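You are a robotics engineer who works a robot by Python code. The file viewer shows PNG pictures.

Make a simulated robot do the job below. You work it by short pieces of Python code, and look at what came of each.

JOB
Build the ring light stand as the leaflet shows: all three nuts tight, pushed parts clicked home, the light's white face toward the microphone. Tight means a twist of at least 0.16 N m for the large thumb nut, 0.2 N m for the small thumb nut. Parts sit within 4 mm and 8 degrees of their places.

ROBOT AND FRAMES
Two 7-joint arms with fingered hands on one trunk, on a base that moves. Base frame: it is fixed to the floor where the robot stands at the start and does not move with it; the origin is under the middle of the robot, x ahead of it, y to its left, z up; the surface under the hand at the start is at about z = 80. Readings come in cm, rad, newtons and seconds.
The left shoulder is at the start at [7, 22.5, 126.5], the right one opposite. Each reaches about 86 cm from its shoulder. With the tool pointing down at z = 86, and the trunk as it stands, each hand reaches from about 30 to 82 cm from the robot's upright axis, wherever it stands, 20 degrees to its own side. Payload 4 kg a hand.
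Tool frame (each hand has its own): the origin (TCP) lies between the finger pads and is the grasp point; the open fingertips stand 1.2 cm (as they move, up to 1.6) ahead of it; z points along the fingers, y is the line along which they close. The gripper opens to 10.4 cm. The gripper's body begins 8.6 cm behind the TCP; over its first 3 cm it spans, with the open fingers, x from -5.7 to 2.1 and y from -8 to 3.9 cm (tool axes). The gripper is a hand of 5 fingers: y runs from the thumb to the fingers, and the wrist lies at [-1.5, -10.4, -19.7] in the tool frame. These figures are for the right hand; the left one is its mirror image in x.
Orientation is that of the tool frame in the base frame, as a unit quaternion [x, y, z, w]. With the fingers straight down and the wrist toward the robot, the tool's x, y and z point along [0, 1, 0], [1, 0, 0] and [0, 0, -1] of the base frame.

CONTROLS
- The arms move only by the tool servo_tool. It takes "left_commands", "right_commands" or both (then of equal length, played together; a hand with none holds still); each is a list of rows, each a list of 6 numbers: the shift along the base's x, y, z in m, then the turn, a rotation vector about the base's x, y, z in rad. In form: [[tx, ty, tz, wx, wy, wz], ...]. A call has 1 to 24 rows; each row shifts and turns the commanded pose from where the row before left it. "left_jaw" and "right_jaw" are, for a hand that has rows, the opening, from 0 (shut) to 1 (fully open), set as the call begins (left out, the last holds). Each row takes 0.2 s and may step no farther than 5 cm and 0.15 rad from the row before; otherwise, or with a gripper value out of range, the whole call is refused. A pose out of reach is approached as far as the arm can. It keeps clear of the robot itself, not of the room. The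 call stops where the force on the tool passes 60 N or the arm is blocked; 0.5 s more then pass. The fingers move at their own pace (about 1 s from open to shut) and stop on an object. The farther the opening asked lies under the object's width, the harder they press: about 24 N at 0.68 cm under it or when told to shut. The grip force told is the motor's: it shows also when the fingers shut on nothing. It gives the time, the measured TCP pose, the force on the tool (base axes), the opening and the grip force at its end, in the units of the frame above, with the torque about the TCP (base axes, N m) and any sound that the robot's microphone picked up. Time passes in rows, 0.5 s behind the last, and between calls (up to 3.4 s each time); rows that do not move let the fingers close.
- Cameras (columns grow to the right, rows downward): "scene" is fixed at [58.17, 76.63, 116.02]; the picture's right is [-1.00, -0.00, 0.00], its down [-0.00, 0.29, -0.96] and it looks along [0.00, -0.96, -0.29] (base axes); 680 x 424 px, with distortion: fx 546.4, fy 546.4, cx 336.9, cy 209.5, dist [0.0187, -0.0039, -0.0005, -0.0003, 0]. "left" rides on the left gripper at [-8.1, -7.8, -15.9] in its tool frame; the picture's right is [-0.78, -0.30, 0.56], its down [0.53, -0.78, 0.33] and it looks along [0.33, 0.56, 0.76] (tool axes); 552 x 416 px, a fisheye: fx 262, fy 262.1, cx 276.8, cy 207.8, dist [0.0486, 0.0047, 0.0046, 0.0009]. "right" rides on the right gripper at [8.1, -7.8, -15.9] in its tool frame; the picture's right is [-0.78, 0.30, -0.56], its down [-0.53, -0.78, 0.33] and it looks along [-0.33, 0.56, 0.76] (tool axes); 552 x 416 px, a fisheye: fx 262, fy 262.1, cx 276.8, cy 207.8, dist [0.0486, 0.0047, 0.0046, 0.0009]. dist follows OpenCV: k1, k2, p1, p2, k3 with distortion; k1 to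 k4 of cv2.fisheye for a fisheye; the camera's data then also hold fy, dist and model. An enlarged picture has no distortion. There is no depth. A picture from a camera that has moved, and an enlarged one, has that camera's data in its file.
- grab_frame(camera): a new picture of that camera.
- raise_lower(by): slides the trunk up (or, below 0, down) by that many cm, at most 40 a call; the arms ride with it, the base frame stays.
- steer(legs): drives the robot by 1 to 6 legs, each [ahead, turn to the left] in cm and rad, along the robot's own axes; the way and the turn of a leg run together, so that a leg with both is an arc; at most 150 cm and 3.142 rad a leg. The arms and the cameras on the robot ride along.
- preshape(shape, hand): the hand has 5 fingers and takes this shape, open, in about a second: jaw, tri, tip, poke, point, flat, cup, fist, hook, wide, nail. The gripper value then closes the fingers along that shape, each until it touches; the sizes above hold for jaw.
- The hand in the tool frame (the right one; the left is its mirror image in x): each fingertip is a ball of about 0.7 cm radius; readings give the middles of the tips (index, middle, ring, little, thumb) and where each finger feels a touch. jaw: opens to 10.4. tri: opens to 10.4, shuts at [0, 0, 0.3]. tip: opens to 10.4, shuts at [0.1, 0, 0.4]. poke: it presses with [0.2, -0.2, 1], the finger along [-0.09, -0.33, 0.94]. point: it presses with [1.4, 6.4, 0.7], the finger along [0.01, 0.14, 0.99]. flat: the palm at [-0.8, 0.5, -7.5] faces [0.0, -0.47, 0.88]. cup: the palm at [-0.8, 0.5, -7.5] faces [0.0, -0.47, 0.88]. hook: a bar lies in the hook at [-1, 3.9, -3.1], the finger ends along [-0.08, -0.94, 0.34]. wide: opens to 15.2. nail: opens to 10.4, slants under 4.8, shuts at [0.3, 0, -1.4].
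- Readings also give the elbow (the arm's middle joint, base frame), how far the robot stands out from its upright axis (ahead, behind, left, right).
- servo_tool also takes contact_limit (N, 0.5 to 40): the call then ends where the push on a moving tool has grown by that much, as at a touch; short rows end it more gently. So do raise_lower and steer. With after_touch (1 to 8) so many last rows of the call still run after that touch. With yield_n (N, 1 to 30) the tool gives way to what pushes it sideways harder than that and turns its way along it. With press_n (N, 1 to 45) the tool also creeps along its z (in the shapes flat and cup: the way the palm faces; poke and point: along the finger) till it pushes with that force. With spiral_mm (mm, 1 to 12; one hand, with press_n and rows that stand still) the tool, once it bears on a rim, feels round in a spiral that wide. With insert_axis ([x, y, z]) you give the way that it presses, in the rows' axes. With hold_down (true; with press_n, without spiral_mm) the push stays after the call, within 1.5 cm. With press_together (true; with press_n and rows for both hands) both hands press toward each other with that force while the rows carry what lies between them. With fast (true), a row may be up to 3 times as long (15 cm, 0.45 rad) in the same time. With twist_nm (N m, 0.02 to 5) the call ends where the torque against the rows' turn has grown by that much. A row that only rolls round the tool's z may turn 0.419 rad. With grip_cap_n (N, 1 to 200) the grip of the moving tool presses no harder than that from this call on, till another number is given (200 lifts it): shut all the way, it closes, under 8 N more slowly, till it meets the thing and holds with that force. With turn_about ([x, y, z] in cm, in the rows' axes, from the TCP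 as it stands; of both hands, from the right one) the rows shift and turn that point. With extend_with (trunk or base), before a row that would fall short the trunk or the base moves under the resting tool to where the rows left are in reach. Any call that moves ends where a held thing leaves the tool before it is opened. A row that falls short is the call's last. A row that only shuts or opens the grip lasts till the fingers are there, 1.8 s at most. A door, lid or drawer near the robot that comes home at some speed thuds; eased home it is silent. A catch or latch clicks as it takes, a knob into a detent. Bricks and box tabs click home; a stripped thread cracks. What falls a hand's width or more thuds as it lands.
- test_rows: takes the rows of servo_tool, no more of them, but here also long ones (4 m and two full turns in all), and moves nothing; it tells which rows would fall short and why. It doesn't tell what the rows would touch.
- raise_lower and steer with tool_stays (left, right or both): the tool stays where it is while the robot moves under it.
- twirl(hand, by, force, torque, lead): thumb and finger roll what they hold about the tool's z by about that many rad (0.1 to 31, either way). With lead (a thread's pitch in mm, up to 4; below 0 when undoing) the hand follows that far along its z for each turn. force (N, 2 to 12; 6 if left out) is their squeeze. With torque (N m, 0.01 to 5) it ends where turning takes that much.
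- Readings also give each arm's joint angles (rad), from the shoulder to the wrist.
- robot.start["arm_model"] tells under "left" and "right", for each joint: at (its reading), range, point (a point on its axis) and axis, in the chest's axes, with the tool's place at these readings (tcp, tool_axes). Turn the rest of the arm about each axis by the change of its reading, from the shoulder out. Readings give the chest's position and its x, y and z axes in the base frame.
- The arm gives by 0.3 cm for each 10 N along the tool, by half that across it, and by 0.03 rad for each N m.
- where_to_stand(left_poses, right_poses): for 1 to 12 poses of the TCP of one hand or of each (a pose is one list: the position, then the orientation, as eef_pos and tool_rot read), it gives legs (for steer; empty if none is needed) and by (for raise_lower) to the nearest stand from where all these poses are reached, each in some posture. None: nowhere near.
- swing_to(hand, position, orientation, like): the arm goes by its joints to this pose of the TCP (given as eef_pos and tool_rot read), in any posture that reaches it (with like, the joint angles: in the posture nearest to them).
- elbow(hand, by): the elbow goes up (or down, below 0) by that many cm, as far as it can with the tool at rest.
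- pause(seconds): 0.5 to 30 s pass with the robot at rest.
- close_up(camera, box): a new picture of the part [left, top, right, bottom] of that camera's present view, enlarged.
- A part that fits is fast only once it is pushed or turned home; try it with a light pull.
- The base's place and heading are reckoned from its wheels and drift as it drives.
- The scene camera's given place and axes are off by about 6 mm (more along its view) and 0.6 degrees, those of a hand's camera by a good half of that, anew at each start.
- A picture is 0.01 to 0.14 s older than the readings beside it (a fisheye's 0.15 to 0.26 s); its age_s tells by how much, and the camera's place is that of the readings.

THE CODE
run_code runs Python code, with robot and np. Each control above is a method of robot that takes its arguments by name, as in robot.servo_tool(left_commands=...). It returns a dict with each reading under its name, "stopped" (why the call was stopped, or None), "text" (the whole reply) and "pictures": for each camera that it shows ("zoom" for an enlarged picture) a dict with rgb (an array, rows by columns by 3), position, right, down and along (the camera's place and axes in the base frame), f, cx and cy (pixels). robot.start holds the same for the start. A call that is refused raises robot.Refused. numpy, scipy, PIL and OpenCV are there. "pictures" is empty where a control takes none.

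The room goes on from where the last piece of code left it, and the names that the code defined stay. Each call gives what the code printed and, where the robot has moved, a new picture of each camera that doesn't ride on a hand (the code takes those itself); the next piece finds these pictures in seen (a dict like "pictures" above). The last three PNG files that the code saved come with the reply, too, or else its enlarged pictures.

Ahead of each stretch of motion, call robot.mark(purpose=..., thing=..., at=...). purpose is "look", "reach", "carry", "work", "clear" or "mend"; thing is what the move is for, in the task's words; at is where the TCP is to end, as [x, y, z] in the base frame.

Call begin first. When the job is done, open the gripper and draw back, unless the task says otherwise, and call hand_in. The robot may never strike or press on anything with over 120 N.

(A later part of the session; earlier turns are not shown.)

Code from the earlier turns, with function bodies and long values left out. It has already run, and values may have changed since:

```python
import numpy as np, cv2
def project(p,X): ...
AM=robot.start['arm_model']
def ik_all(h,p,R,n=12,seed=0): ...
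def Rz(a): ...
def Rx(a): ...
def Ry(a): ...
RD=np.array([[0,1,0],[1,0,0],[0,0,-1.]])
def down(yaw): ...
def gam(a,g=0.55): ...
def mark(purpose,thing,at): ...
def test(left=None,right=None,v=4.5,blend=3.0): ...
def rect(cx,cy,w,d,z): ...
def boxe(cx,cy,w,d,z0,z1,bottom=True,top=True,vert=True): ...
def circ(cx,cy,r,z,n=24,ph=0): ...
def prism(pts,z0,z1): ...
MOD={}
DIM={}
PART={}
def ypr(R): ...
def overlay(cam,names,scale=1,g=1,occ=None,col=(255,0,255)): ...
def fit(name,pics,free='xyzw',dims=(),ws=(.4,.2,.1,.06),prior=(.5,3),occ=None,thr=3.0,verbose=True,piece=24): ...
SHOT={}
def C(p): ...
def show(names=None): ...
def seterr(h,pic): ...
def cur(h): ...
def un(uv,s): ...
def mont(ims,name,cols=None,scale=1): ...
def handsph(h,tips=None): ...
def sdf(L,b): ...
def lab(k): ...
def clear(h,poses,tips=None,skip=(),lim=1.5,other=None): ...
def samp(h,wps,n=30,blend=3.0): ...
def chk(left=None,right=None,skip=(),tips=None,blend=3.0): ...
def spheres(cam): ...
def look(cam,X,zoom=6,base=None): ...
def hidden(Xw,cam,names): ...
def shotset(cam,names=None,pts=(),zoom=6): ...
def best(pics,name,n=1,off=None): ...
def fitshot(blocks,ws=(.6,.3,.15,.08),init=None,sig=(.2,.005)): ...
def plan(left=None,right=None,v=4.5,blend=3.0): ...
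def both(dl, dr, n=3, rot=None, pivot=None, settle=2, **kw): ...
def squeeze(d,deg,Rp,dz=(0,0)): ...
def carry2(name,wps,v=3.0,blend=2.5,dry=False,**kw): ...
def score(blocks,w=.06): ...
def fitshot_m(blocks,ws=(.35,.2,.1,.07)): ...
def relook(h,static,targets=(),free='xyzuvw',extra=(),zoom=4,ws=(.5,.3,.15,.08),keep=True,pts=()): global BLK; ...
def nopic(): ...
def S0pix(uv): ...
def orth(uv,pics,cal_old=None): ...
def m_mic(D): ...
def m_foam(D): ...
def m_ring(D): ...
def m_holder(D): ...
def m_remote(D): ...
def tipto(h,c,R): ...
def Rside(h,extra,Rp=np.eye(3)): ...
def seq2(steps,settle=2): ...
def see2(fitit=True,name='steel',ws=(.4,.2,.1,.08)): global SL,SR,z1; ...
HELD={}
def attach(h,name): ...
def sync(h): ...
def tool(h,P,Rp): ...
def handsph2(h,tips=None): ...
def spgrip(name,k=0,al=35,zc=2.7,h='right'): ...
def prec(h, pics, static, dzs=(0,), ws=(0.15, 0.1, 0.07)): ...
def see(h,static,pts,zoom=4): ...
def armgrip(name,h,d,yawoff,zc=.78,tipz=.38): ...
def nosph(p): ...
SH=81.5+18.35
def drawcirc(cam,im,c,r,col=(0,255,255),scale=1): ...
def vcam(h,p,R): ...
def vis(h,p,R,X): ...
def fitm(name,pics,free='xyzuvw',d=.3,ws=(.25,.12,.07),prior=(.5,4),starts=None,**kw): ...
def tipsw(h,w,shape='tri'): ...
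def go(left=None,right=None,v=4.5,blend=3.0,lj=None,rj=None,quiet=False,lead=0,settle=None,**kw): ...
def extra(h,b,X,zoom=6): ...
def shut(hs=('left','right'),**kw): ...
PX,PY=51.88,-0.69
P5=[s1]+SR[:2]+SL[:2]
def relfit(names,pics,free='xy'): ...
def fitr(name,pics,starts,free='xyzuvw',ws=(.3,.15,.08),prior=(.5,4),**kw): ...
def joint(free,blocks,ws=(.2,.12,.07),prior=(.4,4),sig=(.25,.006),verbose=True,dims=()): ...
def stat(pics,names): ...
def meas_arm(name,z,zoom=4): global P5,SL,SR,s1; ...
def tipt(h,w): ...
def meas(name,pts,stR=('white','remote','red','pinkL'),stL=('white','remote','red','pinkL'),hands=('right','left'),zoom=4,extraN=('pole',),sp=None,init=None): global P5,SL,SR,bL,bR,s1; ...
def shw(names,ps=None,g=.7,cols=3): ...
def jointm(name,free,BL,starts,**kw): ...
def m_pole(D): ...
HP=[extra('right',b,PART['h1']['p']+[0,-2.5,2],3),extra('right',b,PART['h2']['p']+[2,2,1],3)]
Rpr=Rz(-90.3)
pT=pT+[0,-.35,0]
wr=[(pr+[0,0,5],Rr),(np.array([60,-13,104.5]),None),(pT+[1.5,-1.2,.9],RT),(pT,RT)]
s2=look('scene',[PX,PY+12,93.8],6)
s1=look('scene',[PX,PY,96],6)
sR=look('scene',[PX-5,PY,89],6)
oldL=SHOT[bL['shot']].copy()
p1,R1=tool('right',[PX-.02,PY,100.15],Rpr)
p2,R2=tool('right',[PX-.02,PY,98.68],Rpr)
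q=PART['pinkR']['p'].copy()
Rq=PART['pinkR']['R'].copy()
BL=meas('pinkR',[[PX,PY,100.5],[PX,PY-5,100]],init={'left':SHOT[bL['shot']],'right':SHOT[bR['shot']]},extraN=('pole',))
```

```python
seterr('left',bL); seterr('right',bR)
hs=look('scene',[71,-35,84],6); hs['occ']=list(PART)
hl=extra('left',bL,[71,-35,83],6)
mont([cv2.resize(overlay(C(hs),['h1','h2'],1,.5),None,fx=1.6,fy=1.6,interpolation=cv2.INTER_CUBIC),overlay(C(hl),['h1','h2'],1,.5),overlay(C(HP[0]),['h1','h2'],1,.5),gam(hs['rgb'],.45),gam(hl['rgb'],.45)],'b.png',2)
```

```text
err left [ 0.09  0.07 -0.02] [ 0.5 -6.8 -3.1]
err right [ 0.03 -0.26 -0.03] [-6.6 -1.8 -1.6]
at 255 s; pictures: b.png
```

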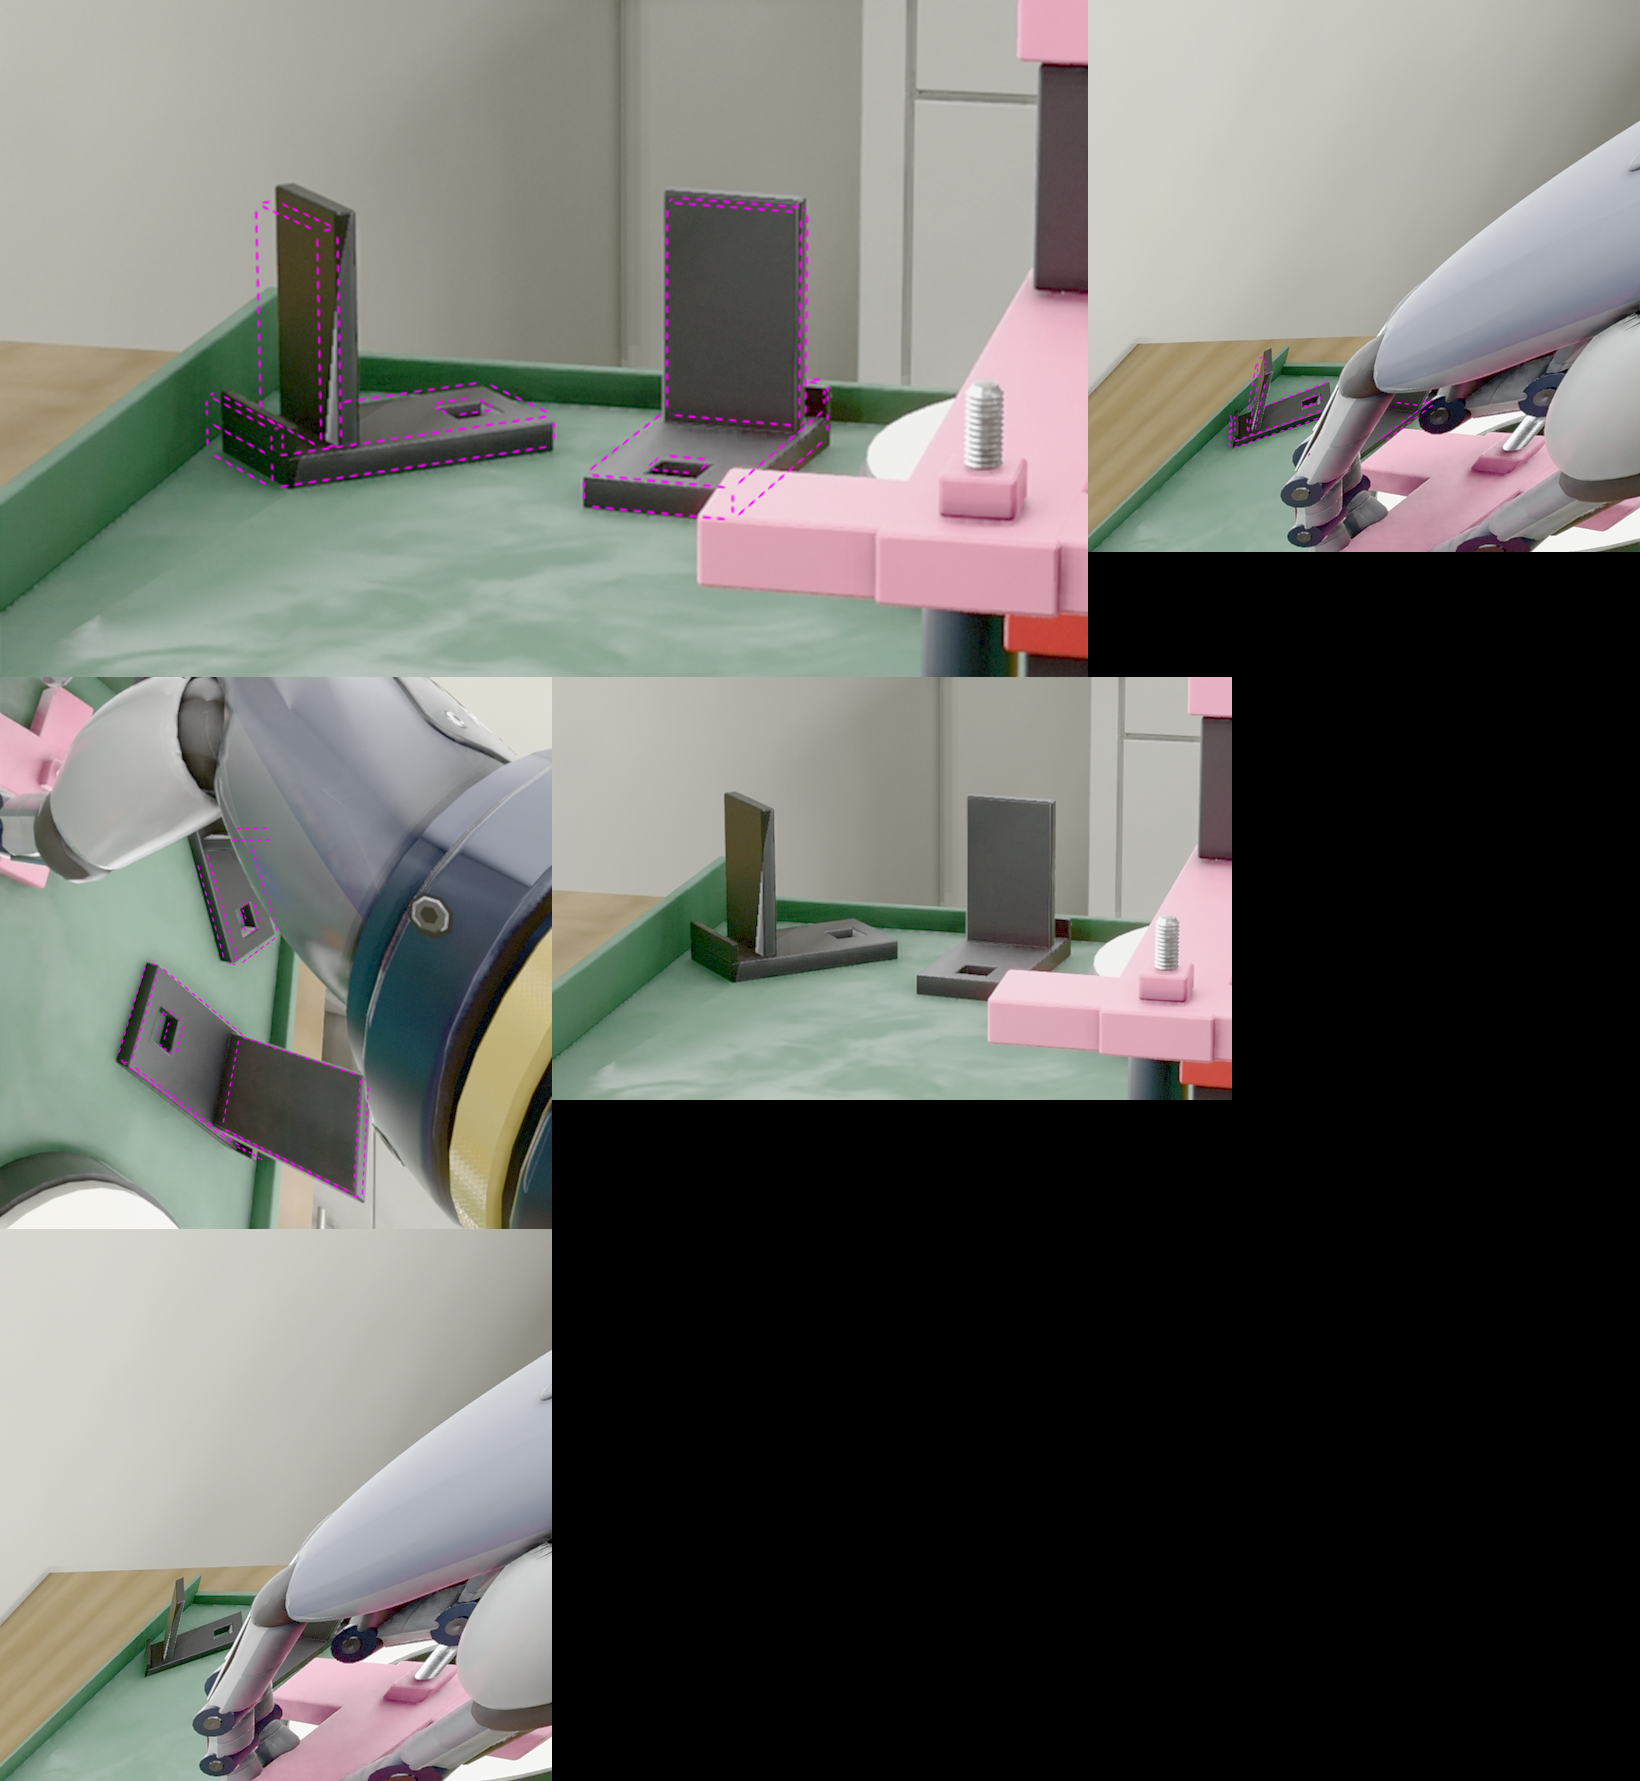

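```python
def m_holder(D):
    c=(D['x0']+D['x1'])/2;l=D['x1']-D['x0']; w=D['uw']/2; xb=D['ux']+D['ut']/2; xf=D['ux']-D['ut']/2; xs=xf-D['sl']; t=D['t']; uz=D['uz']
    e=boxe(c,0,l,D['w'],0,t)+rect(0,0,D['h'],D['h'],t)+rect(0,0,D['h'],D['h'],0)+rect(D['ux'],0,D['ut'],D['uw'],uz)+boxe(D['x0']+D['lt']/2,0,D['lt'],D['w'],t,D['lz'],bottom=False)
    for s in (-1,1): e+=[((xb,s*w,t),(xb,s*w,uz)),((xs,s*w,t),(xf,s*w,uz)),((xb,s*w,t),(xs,s*w,t))]
    e+=[((xb,-w,t),(xb,w,t)),((xs,-w,t),(xs,w,t))]
    return (e,[(c,0,l,D['w'],0,t),(D['ux'],0,D['ut'],D['uw'],0,uz),(D['x0']+D['lt']/2,0,D['lt'],D['w'],0,D['lz'])],[(0,0,D['h'],D['h'],-1,3)])
MOD['holder']=m_holder; DIM['holder'].update(x0=-6.1,ux=-4.1,ut=.4,sl=.6,uz=6.55,uw=3.45)
PART['h1']['p']=np.array([67,-32.45,80.83]); PART['h2']['p']=np.array([73.6,-36.6,80.83])
BH=[(hs,'h1'),(hs,'h2'),(hl,'h2'),(HP[0],'h1'),(HP[0],'h2')]
keepS={p['shot']:SHOT[p['shot']].copy() for p in (hl,HP[0])}
joint({'h1':'xyw','h2':'xyw'},BH,ws=(.4,.25,.15,.1),dims=[('holder',k) for k in ('x0','x1','w','t','ux','ut','uw','uz','sl','lz','h')],sig=(.3,.005))
mont([cv2.resize(overlay(C(hs),['h1','h2'],1,.5),None,fx=1.6,fy=1.6,interpolation=cv2.INTER_CUBIC),overlay(C(hl),['h1','h2'],1,.5),overlay(C(HP[0]),['h1','h2'],1,.5)],'b.png',2)
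SHOT.update(keepS)
def reach(h,p,R,cz=128.4): return ik_all(h,np.array(p,float)-[8,0,cz],R)
for nm,p in [('h1top',(66.6,-36.6,86.8)),('h2top',(76.7,-33.7,86.8)),('h2base',(75.3,-35,82)),('plR top',(47.8,-13.3,106)),('plL top',(47.8,11.9,100.6)),('plL base',(49.6,11.9,96))]:
    print(nm,[(y,)+tuple(reach('right',p,down(y))[:2]) for y in (-137,-95,-47,0,43,85,133)])
```

```text
h1 [ 66.907 -32.294  80.83 ] [84.26  0.    0.  ]
h2 [ 73.383 -36.372  80.83 ] [-137.54    0.      0.  ]
score 137 {'left97': ([0.02, 0.03, -0.01], [0.6, -0.3, 0.5]), 'right89': ([-0.08, -0.27, -0.05], [-1.8, 1.3, -0.6])} {'x0': -6.0, 'x1': 1.422, 'w': 3.947, 't': 0.757, 'ux': -4.126, 'ut': 0.33, 'uw': 3.54, 'uz': 6.721, 'sl': 0.616, 'lz': 1.576, 'h': 1.25}
h1top [(-137, np.float64(0.0), np.float64(0.26)), (-95, np.float64(0.0), np.float64(0.32)), (-47, np.float64(0.0), np.float64(0.55)), (0, np.float64(0.0), np.float64(0.88)), (43, np.float64(0.0), np.float64(0.88)), (85, np.float64(0.0), np.float64(0.59)), (133, np.float64(2.31), np.float64(0.09))]
h2top [(-137, np.float64(6.17), np.float64(0.09)), (-95, np.float64(0.66), np.float64(0.09)), (-47, np.float64(0.0), np.float64(0.71)), (0, np.float64(0.0), np.float64(0.89)), (43, np.float64(0.0), np.float64(0.56)), (85, np.float64(4.34), np.float64(0.09)), (133, np.float64(9.06), np.float64(0.09))]
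h2base [(-137, np.float64(6.49), np.float64(0.09)), (-95, np.float64(1.1), np.float64(0.09)), (-47, np.float64(0.0), np.float64(0.79)), (0, np.float64(0.0), np.float64(0.81)), (43, np.float64(0.0), np.float64(0.38)), (85, np.float64(5.04), np.float64(0.09)), (133, np.float64(9.52), np.float64(0.09))]
plR top [(-137, np.float64(6.14), np.float64(0.0)), (-95, np.float64(0.0), np.float64(0.0)), (-47, np.float64(0.0), np.float64(0.2)), (0, np.float64(0.01), np.float64(0.01)), (43, np.float64(0.0), np.float64(0.09)), (85, np.float64(0.01), np.float64(0.35)), (133, np.float64(0.0), np.float64(0.55))]
plL top [(-137, np.float64(0.0), np.float64(0.04)), (-95, np.float64(1.18), np.float64(0.0)), (-47, np.float64(0.0), np.float64(0.07)), (0, np.float64(0.0), np.float64(0.33)), (43, np.float64(0.01), np.float64(0.51)), (85, np.float64(0.0), np.float64(0.64)), (133, np.float64(0.0), np.float64(0.51))]
plL base [(-137, np.float64(0.01), np.float64(0.0)), (-95, np.float64(2.35), np.float64(0.0)), (-47, np.float64(0.0), np.float64(0.09)), (0, np.float64(0.01), np.float64(0.2)), (43, np.float64(0.0), np.float64(0.54)), (85, np.float64(0.0), np.float64(0.62)), (133, np.float64(0.0), np.float64(0.49))]
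at 255 s; pictures: b.png
```

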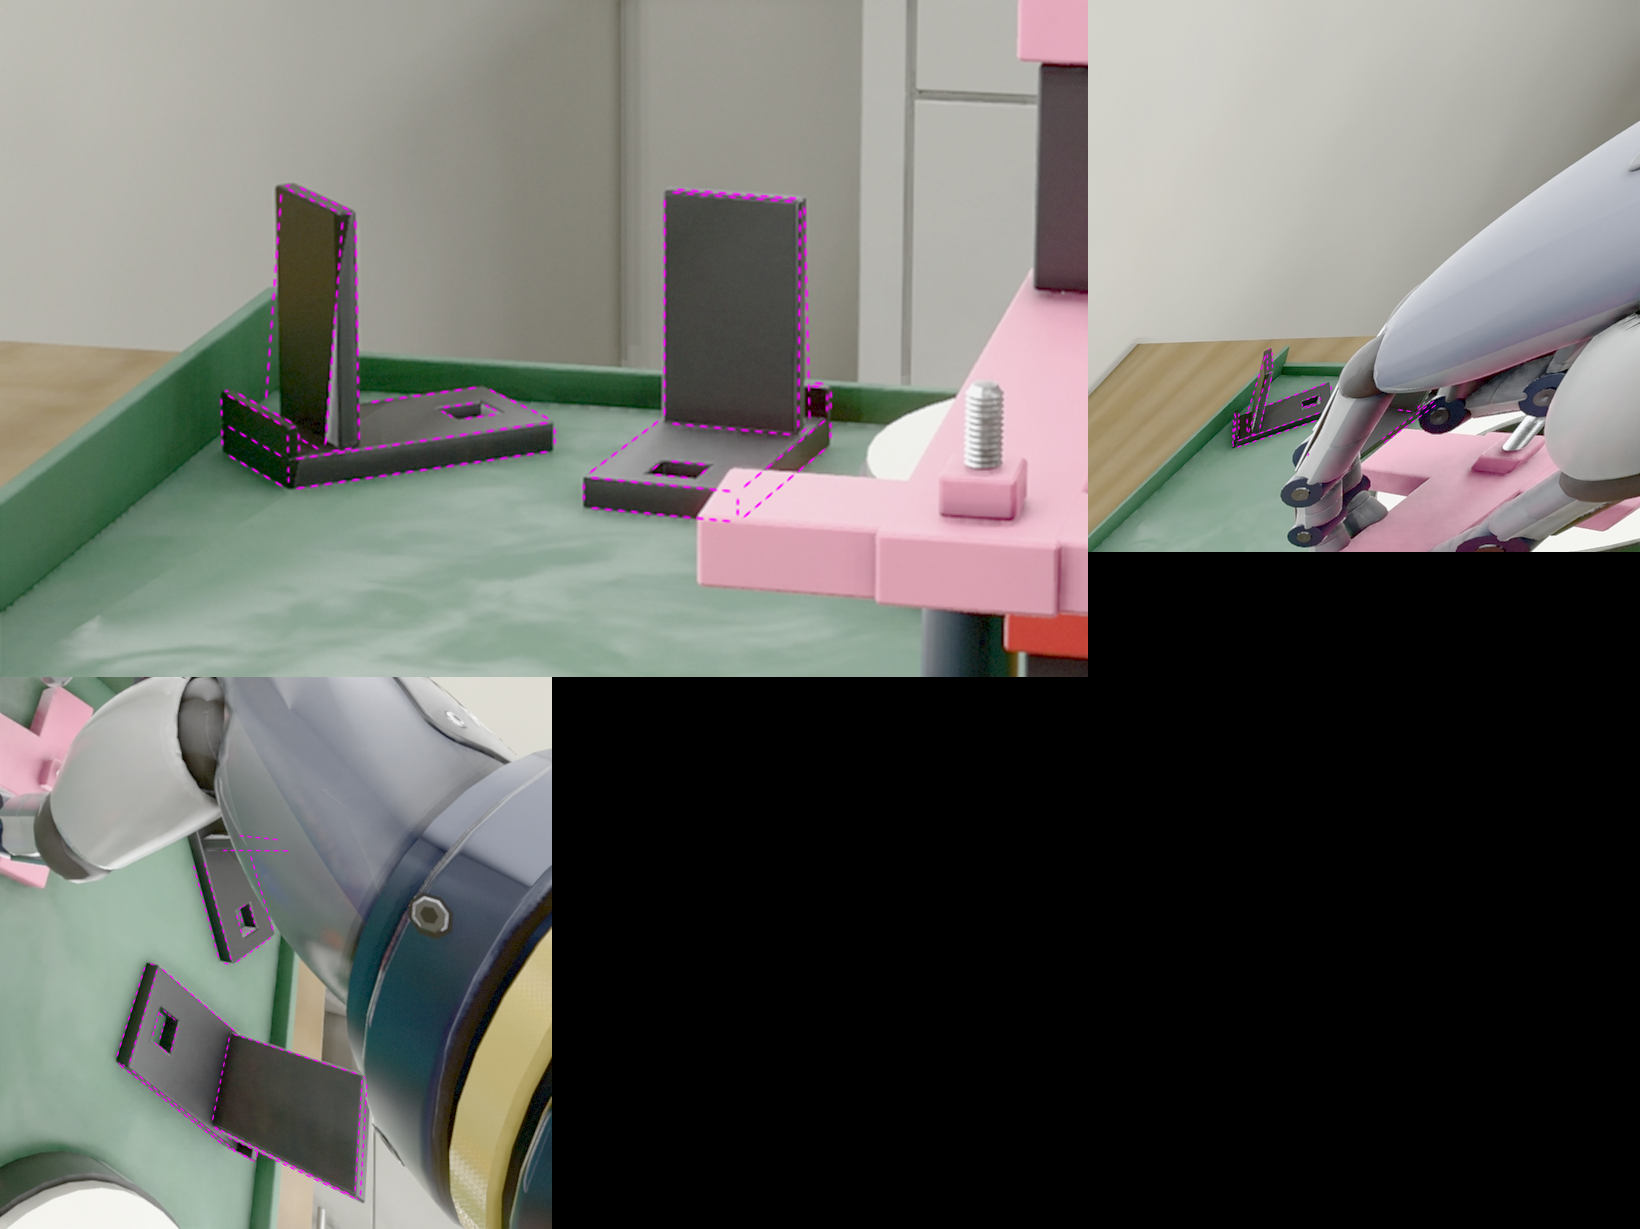

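```python
DIM['holder'].update(sl=0.0,ut=.55,ux=-4.25)
joint({'h1':'xyw','h2':'xyw'},BH,ws=(.25,.15,.1),dims=[('holder',k) for k in ('x0','x1','w','t','ux','ut','uw','uz','lz','h')],sig=(.3,.005))
mont([cv2.resize(overlay(C(hs),['h1','h2'],1,.5),None,fx=1.6,fy=1.6,interpolation=cv2.INTER_CUBIC),overlay(C(HP[0]),['h1','h2'],1,.5)],'b.png',2)
SHOT.update(keepS)
def rs(h,p,R,cz=128.4):
    r=reach(h,p,R,cz); return (float(r[0]),float(r[1]))
for a in (0,20,35,50):
    print(a,'h2',[rs('right',(76.5,-33.5,86.5),Rz(-137.5)@Rx(a)@RD,cz) for cz in (128.4,120)],'h1',rs('right',(66.5,-36.5,86.5),Rz(84)@Rx(a)@RD),'plR',[rs('right',(47.7,-13.3,105.7),Rx(a)@RD,cz) for cz in (128.4,120)],'plL',[rs('right',(47.7,11.9,100.4),Rx(a)@RD,cz) for cz in (128.4,120)])
print(AM['right']['range'])
print(reach('right',(76.5,-33.5,86.5),Rz(-137.5)@Rx(35)@RD),reach('right',(76.5,-33.5,86.5),Rz(-137.5)@Rx(20)@RD))
```

```text
h1 [ 66.91  -32.222  80.83 ] [84.08  0.    0.  ]
h2 [ 73.353 -36.355  80.83 ] [-138.17    0.      0.  ]
score 151 {'left97': ([0.0, 0.02, 0.01], [0.9, -0.7, -0.1]), 'right89': ([-0.07, -0.27, -0.05], [-1.7, 1.7, -0.7])} {'x0': -6.001, 'x1': 1.371, 'w': 3.942, 't': 0.77, 'ux': -4.219, 'ut': 0.567, 'uw': 3.528, 'uz': 6.782, 'lz': 1.576, 'h': 1.271}
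0 h2 [(6.14, 0.09), (4.43, 0.09)] h1 (0.0, 0.6) plR [(0.0, 0.0), (0.01, 0.02)] plL [(0.0, 0.33), (0.0, 0.32)]
20 h2 [(3.19, 0.09), (1.18, 0.09)] h1 (3.18, 0.09) plR [(0.76, 0.0), (0.86, 0.0)] plL [(0.0, 0.29), (0.01, 0.32)]
35 h2 [(1.96, 0.09), (0.0, 0.27)] h1 (7.22, 0.09) plR [(0.0, 0.0), (0.91, 0.0)] plL [(0.0, 0.35), (0.0, 0.27)]
50 h2 [(1.8, 0.0), (0.0, 0.18)] h1 (11.22, 0.08) plR [(0.0, 0.07), (0.15, 0.0)] plL [(0.0, 0.33), (0.0, 0.22)]
[[-1.15192, 2.96706], [-0.40143, 2.56563], [-2.56563, 2.56563], [0.03491, 2.51327], [-2.86234, 2.86234], [-2.00713, 2.00713], [-3.00197, 3.00197]]
(np.float64(1.96), np.float64(0.09), array([ 1.1 , -0.1 ,  0.45,  0.13, -1.3 , -1.47,  2.85]), array([ 37., -20., -13.])) (np.float64(3.19), np.float64(0.09), array([ 1.15, -0.05,  0.28,  0.13, -0.94, -1.54,  2.62]), array([ 38., -22., -12.]))
at 255 s; pictures: b.png
```

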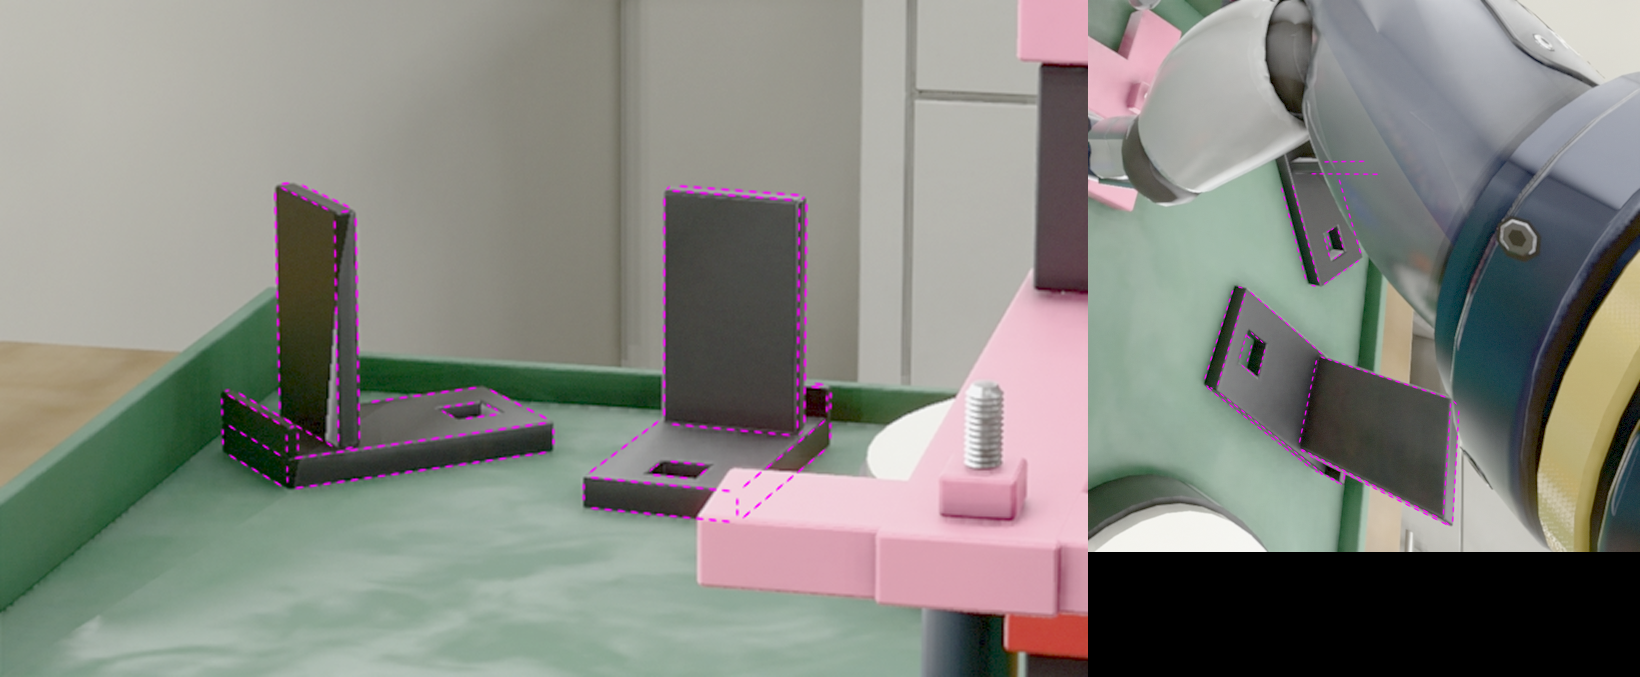

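```python
for a in (0,-15,-30,15):
    print(a,'pick',reach('right',(76.5,-33.5,86.5),Rz(42)@Rx(a)@RD)[:3],'\n   plR',reach('right',(47.7,-13.3,105.7),Rz(180)@Rx(a)@RD),'\n   plL',reach('right',(47.7,11.9,100.4),Rz(180)@Rx(a)@RD))
print(reach('right',(66.5,-36.5,86.5),down(84)),reach('right',(47.7,11.9,100.4),down(0)),reach('right',(47.7,-13.3,105.7),down(0)))
```

```text
0 pick (np.float64(0.0), np.float64(0.6), array([ 0.91,  0.49, -0.54,  0.63,  1.26, -1.05, -1.02])) 
   plR (np.float64(0.0), np.float64(0.31), array([ 1.63,  0.58, -1.75,  1.73,  2.19, -1.7 , -2.  ]), array([ 36., -39.,   1.])) 
   plL (np.float64(0.0), np.float64(0.24), array([ 1.41, -0.16, -1.61,  1.09,  2.05, -1.68, -1.87]), array([ 39., -15.,  -5.]))
-15 pick (np.float64(0.0), np.float64(0.97), array([ 0.76,  0.59, -0.64,  1.  ,  1.07, -0.86, -0.8 ])) 
   plR (np.float64(0.0), np.float64(0.35), array([ 1.5 ,  0.72, -1.57,  1.77,  2.18, -1.66, -2.16]), array([ 33., -43.,  -2.])) 
   plL (np.float64(0.0), np.float64(0.41), array([ 1.33,  0.01, -1.51,  1.28,  2.01, -1.55, -1.97]), array([ 39., -21.,  -8.]))
-30 pick (np.float64(0.0), np.float64(1.03), array([ 0.65,  0.63, -0.67,  1.21,  0.7 , -0.71, -0.58])) 
   plR (np.float64(0.0), np.float64(0.36), array([ 1.29,  0.83, -1.35,  1.78,  2.2 , -1.65, -2.34]), array([ 30., -45.,  -6.])) 
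   plL (np.float64(0.0), np.float64(0.54), array([ 1.19,  0.14, -1.37,  1.41,  1.96, -1.46, -2.12]), array([ 38., -25., -12.]))
15 pick (np.float64(2.05), np.float64(0.09), array([ 1.13,  0.37, -0.4 ,  0.13,  1.28, -1.19, -1.23])) 
   plR (np.float64(0.0), np.float64(0.25), array([ 1.72,  0.41, -1.89,  1.66,  2.21, -1.76, -1.86]), array([ 38., -34.,   4.])) 
   plL (np.float64(0.0), np.float64(0.05), array([ 1.43, -0.35, -1.7 ,  0.83,  2.05, -1.87, -1.82]), array([37., -9., -5.]))
(np.float64(0.0), np.float64(0.6), array([ 0.93,  0.68, -0.87,  0.69,  1.72, -1.41, -1.7 ]), array([ 29., -42., -15.])) (np.float64(0.0), np.float64(0.33), array([ 1.53, -0.07, -1.8 ,  1.9 ,  0.87, -1.65,  2.03]), array([ 40., -18.,  -2.])) (np.float64(0.0), np.float64(0.0), array([ 1.23,  0.83, -1.36,  2.51,  0.75, -1.74,  1.53]), array([ 29., -46.,  -7.]))
at 255 s; pictures: none, as the robot has not moved
```

```python
def m_nut(D):
    pts=[(D['r']*np.cos(k*np.pi/6),D['r']*np.sin(k*np.pi/6)) for k in range(12)]; e=prism(pts,D['z0'],D['t'])
    return ([x for i,x in enumerate(e) if i%3!=2]+circ(0,0,D['h'],D['t'],12)+circ(0,0,D['rc'],0,12),[('c',0,0,D['r']*.96,D['z0'],D['t']),('c',0,0,D['rc']*.96,0,D['t'])],[('c',0,0,D['h'],-1,9)],[(0,0,D['r']*.985,D['z0'],D['t']),(0,0,D['rc'],0,D['z0'])])
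MOD['nutL']=MOD['nutS']=m_nut; DIM['nutL']['rc']=.88; DIM['nutS']['rc']=.7
sync('left'); show(['nutL'])
c=PART['nutL']['p']+[0,0,.8]
s1=look('scene',c,6); s1['occ']=list(PART); l1=extra('left',bL,c,6); 
q=PART['nutL']['p'].copy(); Rq=PART['nutL']['R'].copy()
fitr('nutL',[s1,l1],[(q,Rz(a)@Rx(t)@Rq) for a in (0,10,20) for t in (-5,0,5)],ws=(.25,.15,.08),prior=(.4,10),piece=14)
fit('nutL',[s1,l1],'xyzuvw',dims=('r','z0','t','h','rc'),ws=(.1,.06),prior=(.4,10),piece=14)
print('axis',PART['nutL']['R'][:,2])
mont([overlay(C(s1),['nutL'],1,.7),overlay(C(l1),['nutL'],1,.7)],'b.png',2,scale=1.5)
```

```text
nutL [ 54.89  17.16 105.99] [30.9 -0.2 -0.5]
[41, 40, 39, 39, 38, 37, 37, 36, 36] nutL [ 54.917  17.136 105.936] ypr [37.87  1.15 -0.29] {} n [47, 73] med [0.24, 0.63] sd [0.009 0.006 0.004 0.003 0.005 0.017]
nutL [ 54.907  17.131 105.897] ypr [38.66  1.36 -0.29] {'r': 1.593, 'z0': 0.416, 't': 1.407, 'h': 0.451, 'rc': 0.816} n [42, 74] med [0.22, 0.53] sd [0.008 0.005 0.017 0.003 0.005 0.014 0.004 0.018 0.017 0.006 0.061]
axis [0.015 0.019 1.   ]
at 255 s; pictures: b.png
```

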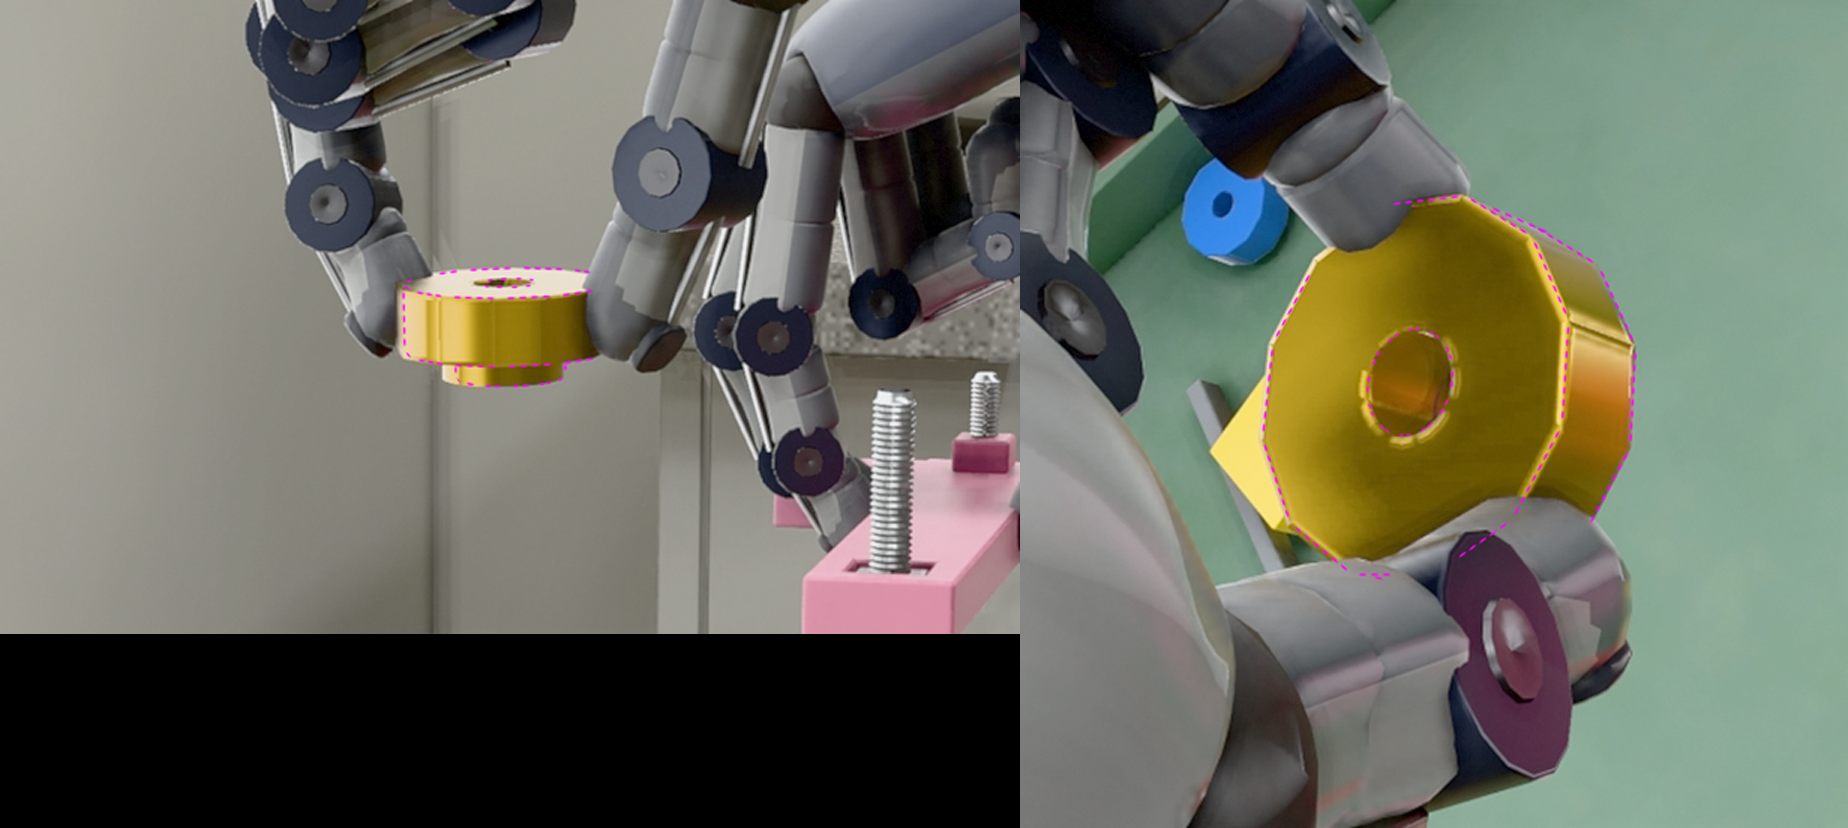

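```python
def pitch(pic,x,y,z0,z1):
    zs=np.arange(z0,z1,.005); out=[]
    for dx in (-.2,-.1,0,.1,.2):
        uv=project(C(pic),np.c_[x+dx+0*zs,y+.3+0*zs,zs]).astype(np.float32); g=cv2.remap(cv2.cvtColor(pic['rgb'],cv2.COLOR_RGB2GRAY).astype(np.float32),uv[:,0:1],uv[:,1:2],cv2.INTER_CUBIC)[:,0]
        g=g-g.mean(); ps=np.arange(.06,.35,.001); A=[abs((g*np.hanning(len(g))*np.exp(2j*np.pi*zs/p)).sum()) for p in ps]; out.append(round(ps[np.argmax(A)],3))
    return out
s2=look('scene',[PX,PY,101.5],6); print('pole',pitch(s2,51.85,PY,100.2,103))
s3=look('scene',[PX,PY+12.5,95.5],6); X=PART['pinkL']['p']+PART['pinkL']['R']@[12.6,0,1.8]; print('pink',X,pitch(s3,X[0],X[1],X[2]+.1,X[2]+1.3))
DIM['nutL'].update(rc=.88); attach('left','nutL'); HELD.pop('right',None)
def hgrip(name,k,al=0,zc=5.5):
    pt=PART[name]; R=Rz(ypr(pt['R'])[0]+180*k)@Rx(al)@RD; return pt['p']+pt['R']@[DIM['holder']['ux'],0,zc]-R@[0,0,.38],R
pH,RH=hgrip('h2',1,-15); preH=pH+[0,0,4]
pr,Rr=cur('right'); pl,Rl=cur('left')
wr=[(pr+[0,0,3],Rr),(pr+[5,-7,6],None),(preH+[-3,2,6],None),(preH,RH)]
RN=down(-15); Rn=RN@HELD['left'][2]
pT=np.array([PX,PY,103.85])-RN@HELD['left'][1]
wl=[(pT+[1,6,1.3],None),(pT,RN)]
clear('right',samp('right',wr,40),tipsw('right',4.6),other=samp('left',wl,40)); chk(wl,None); test(wl,wr); print(pT,HELD['left'][1]); nopic()
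```

```text
pole [np.float64(0.125), np.float64(0.125), np.float64(0.125), np.float64(0.125), np.float64(0.125)]
pink [51.701 12.003 94.722] [np.float64(0.242), np.float64(0.099), np.float64(0.098), np.float64(0.099), np.float64(0.099)]
clear right {'pinkR': (0.75, 'thumb8', 0)}
clear left {'pole': (0.82, 'held', 29), 'otherhand': (-1.51, 'cam', 29)}
18 rows: every row is in reach
left fingertips at the last pose, as now bent (base frame): [[51.8, -13.6, 104.8], [50.4, -11.7, 111.1], [51.0, -10.2, 111.7], [51.5, -9.2, 112.2], [48.6, -11.8, 105.0]]
right fingertips at the last pose, as now bent (base frame): [[67.9, -48.5, 90.2], [68.8, -50.0, 90.7], [66.8, -50.8, 97.9], [67.2, -51.7, 98.6], [65.1, -51.0, 90.6]]
[ 51.898  -0.598 105.039] [-0.094  0.006  1.189]
at 255 s; pictures: scene
```

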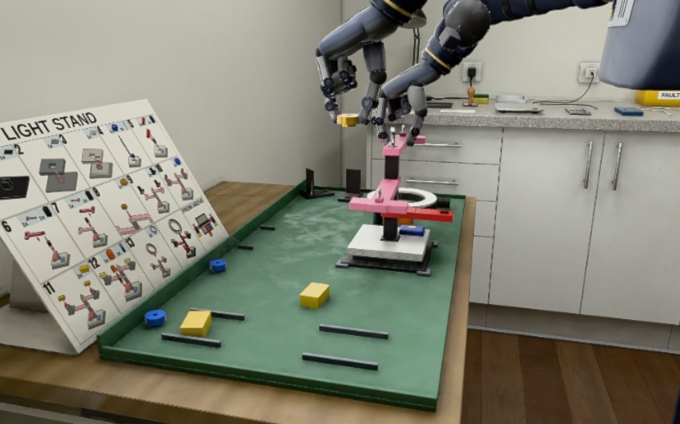

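```python
mark('carry','large thumb nut',pT+[0,0,-.8])
go(wl,wr,rj=4.6/10.4,lead=2)
sync('left'); show(['nutL']); q=PART['nutL']['p'].copy(); Rq=PART['nutL']['R'].copy()
PART['pinkR']['p']=np.array([51.82,-.7,98.9]); PART['pinkR']['R']=Rz(-90)@Ry(4)
s2=look('scene',[PX,PY-5,99.5],6); fit('pinkR',[s2],'xzuvw',ws=(.4,.25,.15,.08))
BL=meas('nutL',[[PX,PY,104.3]],hands=('left',),stL=('white','remote','red','pinkR','pinkL'),extraN=('pole','pinkR'),zoom=5,sp=[PX,PY,102.5])
joint({'nutL':'xyzuvw','pinkR':'xyzuvw'},BL+[(s2,'pinkR')],ws=(.25,.15,.08),prior=(.4,6))
print(PART['nutL']['R'][:,2])
mont([overlay(C(p),['nutL','pole','pinkR'],1,.7) for p in P5],'b.png',2,scale=1.5)
```

```text
left p [ 51.94  -0.62 105.22] ypr [-14.7   0.    0.1] F [-0.1  0.3 -0.7] M [ 0.   -0.01 -0.01] w 2.36 g 24.4 q [ 1.74  0.38 -1.86  2.17  0.92 -1.31  1.69] el [ 46.  33. 134.]
right p [ 76.51 -33.22  90.62] ypr [ 41.9   0.5 -15. ] F [-0.6  0.3 -1.5] M [-0.04  0.02  0.  ] w 4.59 g 0.0 q [ 1.29  0.81 -1.69  1.12  1.63 -0.51 -0.55] el [ 38. -45. 122.]
   t: 260.4 | left_mean force: [-0.12, 0.03, -0.61] | left_touch: [[0.03, 1.57, 0.44], -, -, -, [0.01, -1.43, 0.21]] | right_mean force: [0.43, -0.12, 0.0] | left joints allow a turn about the tool's z of: [4.189, -1.571] | right joints allow a turn about the tool's z of: [0.0, -0.873] | chest position: [7.94, -1.98, 128.73]
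nutL [ 51.93  -0.71 104.03] [34.2  1.5  0.3]
pinkR [51.814 -0.7   98.838] ypr [-89.47   3.74   0.29] {} n [63] med [0.31] sd [0.022 0.008 0.001 0.002 0.002]
[248, 247, 247] err left [ 0.07 -0.1   0.04] [ 1.6 -3.7 -0.8]
nutL [ 51.892  -0.63  103.949] [33.68  0.59 -0.24]
pinkR [51.784 -0.622 98.857] [-89.38   3.79   0.25]
score 418 {'left98': ([0.02, 0.04, -0.03], [-2.1, -3.4, -2.1])} {}
[0.006 0.009 1.   ]
at 260 s; pictures: scene, b.png
```

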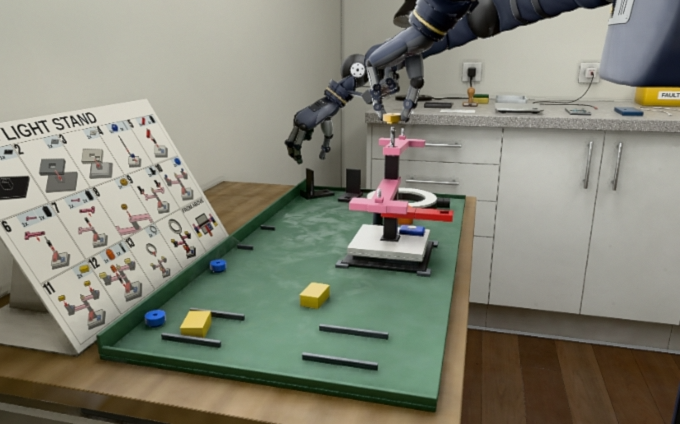

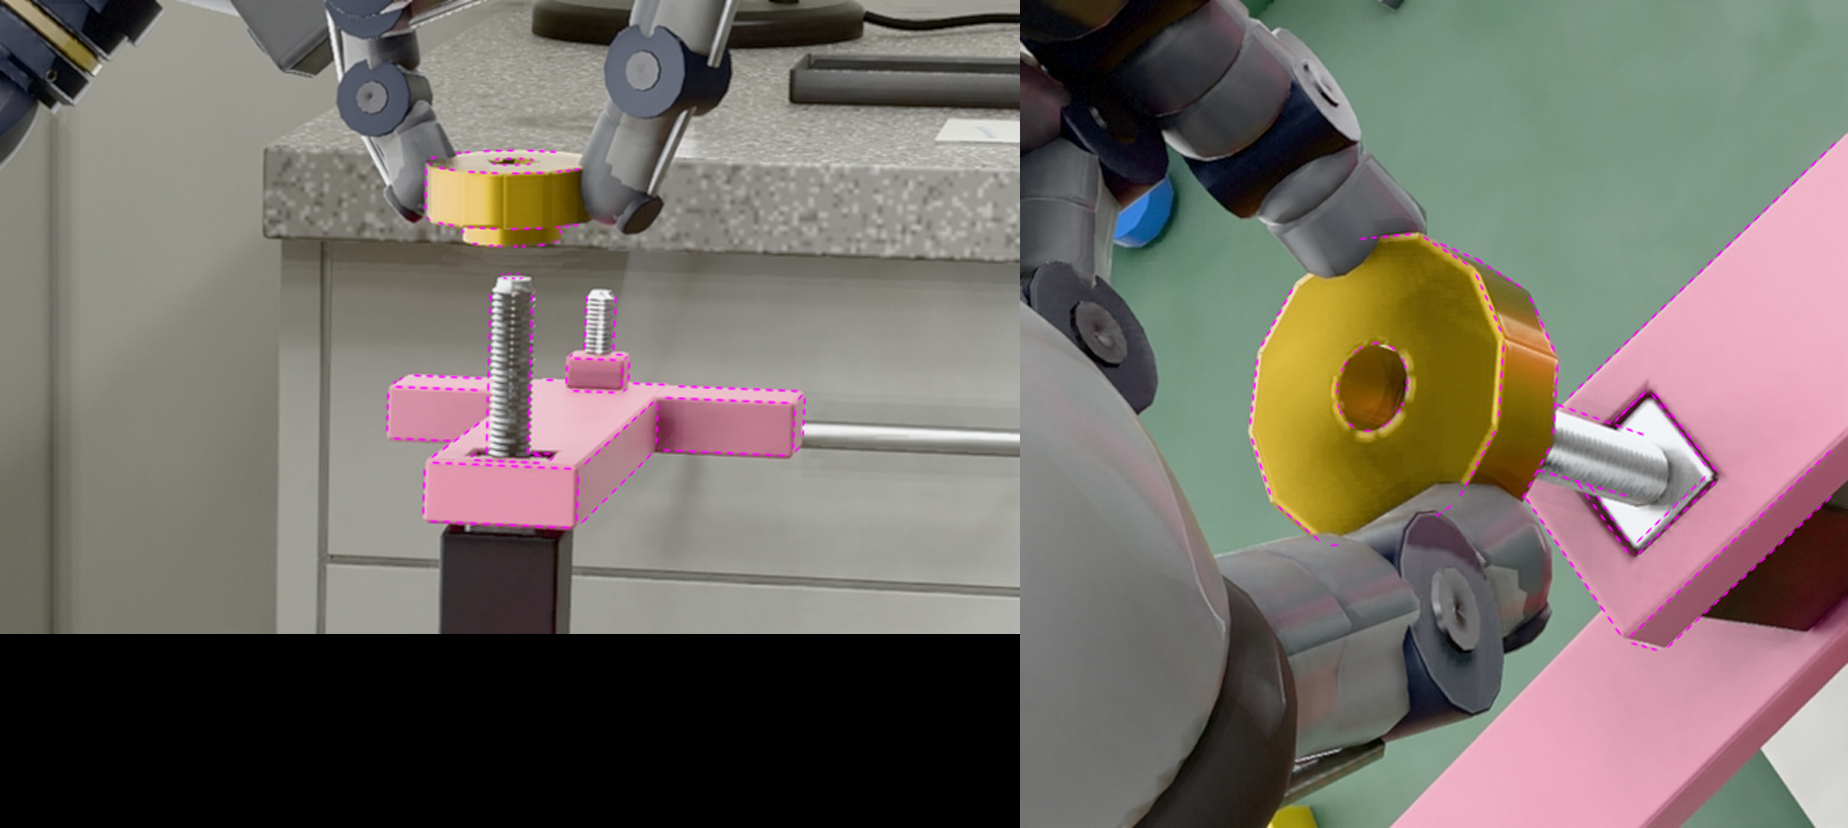

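```python
seterr('left',bL); attach('left','nutL'); pl,Rl=cur('left')
go([(pl+[-.03,-.02,-1.6],Rl)],None,v=.3,contact_limit=3)
sync('left'); show(['nutL']); q=PART['nutL']['p'].copy()
def nutlook(name,c,h='left',st=('pinkR',),ex=('pole','pinkR'),**kw):
    b=bL if h=='left' else bR
    BL=meas(name,[np.array(c)+[0,0,.7]],hands=(h,),stL=st,stR=st,extraN=ex,zoom=5,init={h:SHOT[b['shot']]},**kw)
    joint({name:'xyzuvw'},BL,ws=(.25,.15,.08),prior=(.4,6)); print('axis',PART[name]['R'][:,2].round(3))
    mont([overlay(C(p),[name]+list(ex),1,.7) for p in P5],'b.png',2,scale=1.5)
nutlook('nutL',q,st=('white','remote','red','pinkR','pinkL'))
```

```text
err left [ 0.08 -0.01 -0.01] [-2.1 -3.4 -2.1]
left p [ 51.92  -0.64 103.58] ypr [-14.6   0.2  -0.1] F [-0.9  1.2 -0.1] M [-0.01  0.01  0.02] w 2.36 g 23.8 q [ 1.71  0.37 -1.88  2.16  0.87 -1.31  1.71] el [ 46.  33. 132.]
   t: 263.1 | left_mean force: [0.11, -0.08, -0.65] | left_touch: [[0.06, 1.63, 0.42], -, -, -, [0.04, -1.4, 0.23]] | right_mean force: [0.09, 0.24, 0.1] | left joints allow a turn about the tool's z of: [0.873, -1.571] | chest position: [7.95, -1.98, 128.73]
nutL [ 51.88  -0.57 102.3 ] [33.7  0.6 -0.2]
nutL [ 51.865  -0.618 102.312] [33.17  0.95 -0.21]
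score 354 {'left99': ([-0.12, 0.11, 0.01], [0.0, -4.8, -0.1])} {}
axis [0.012 0.012 1.   ]
at 263 s; pictures: scene, b.png
```

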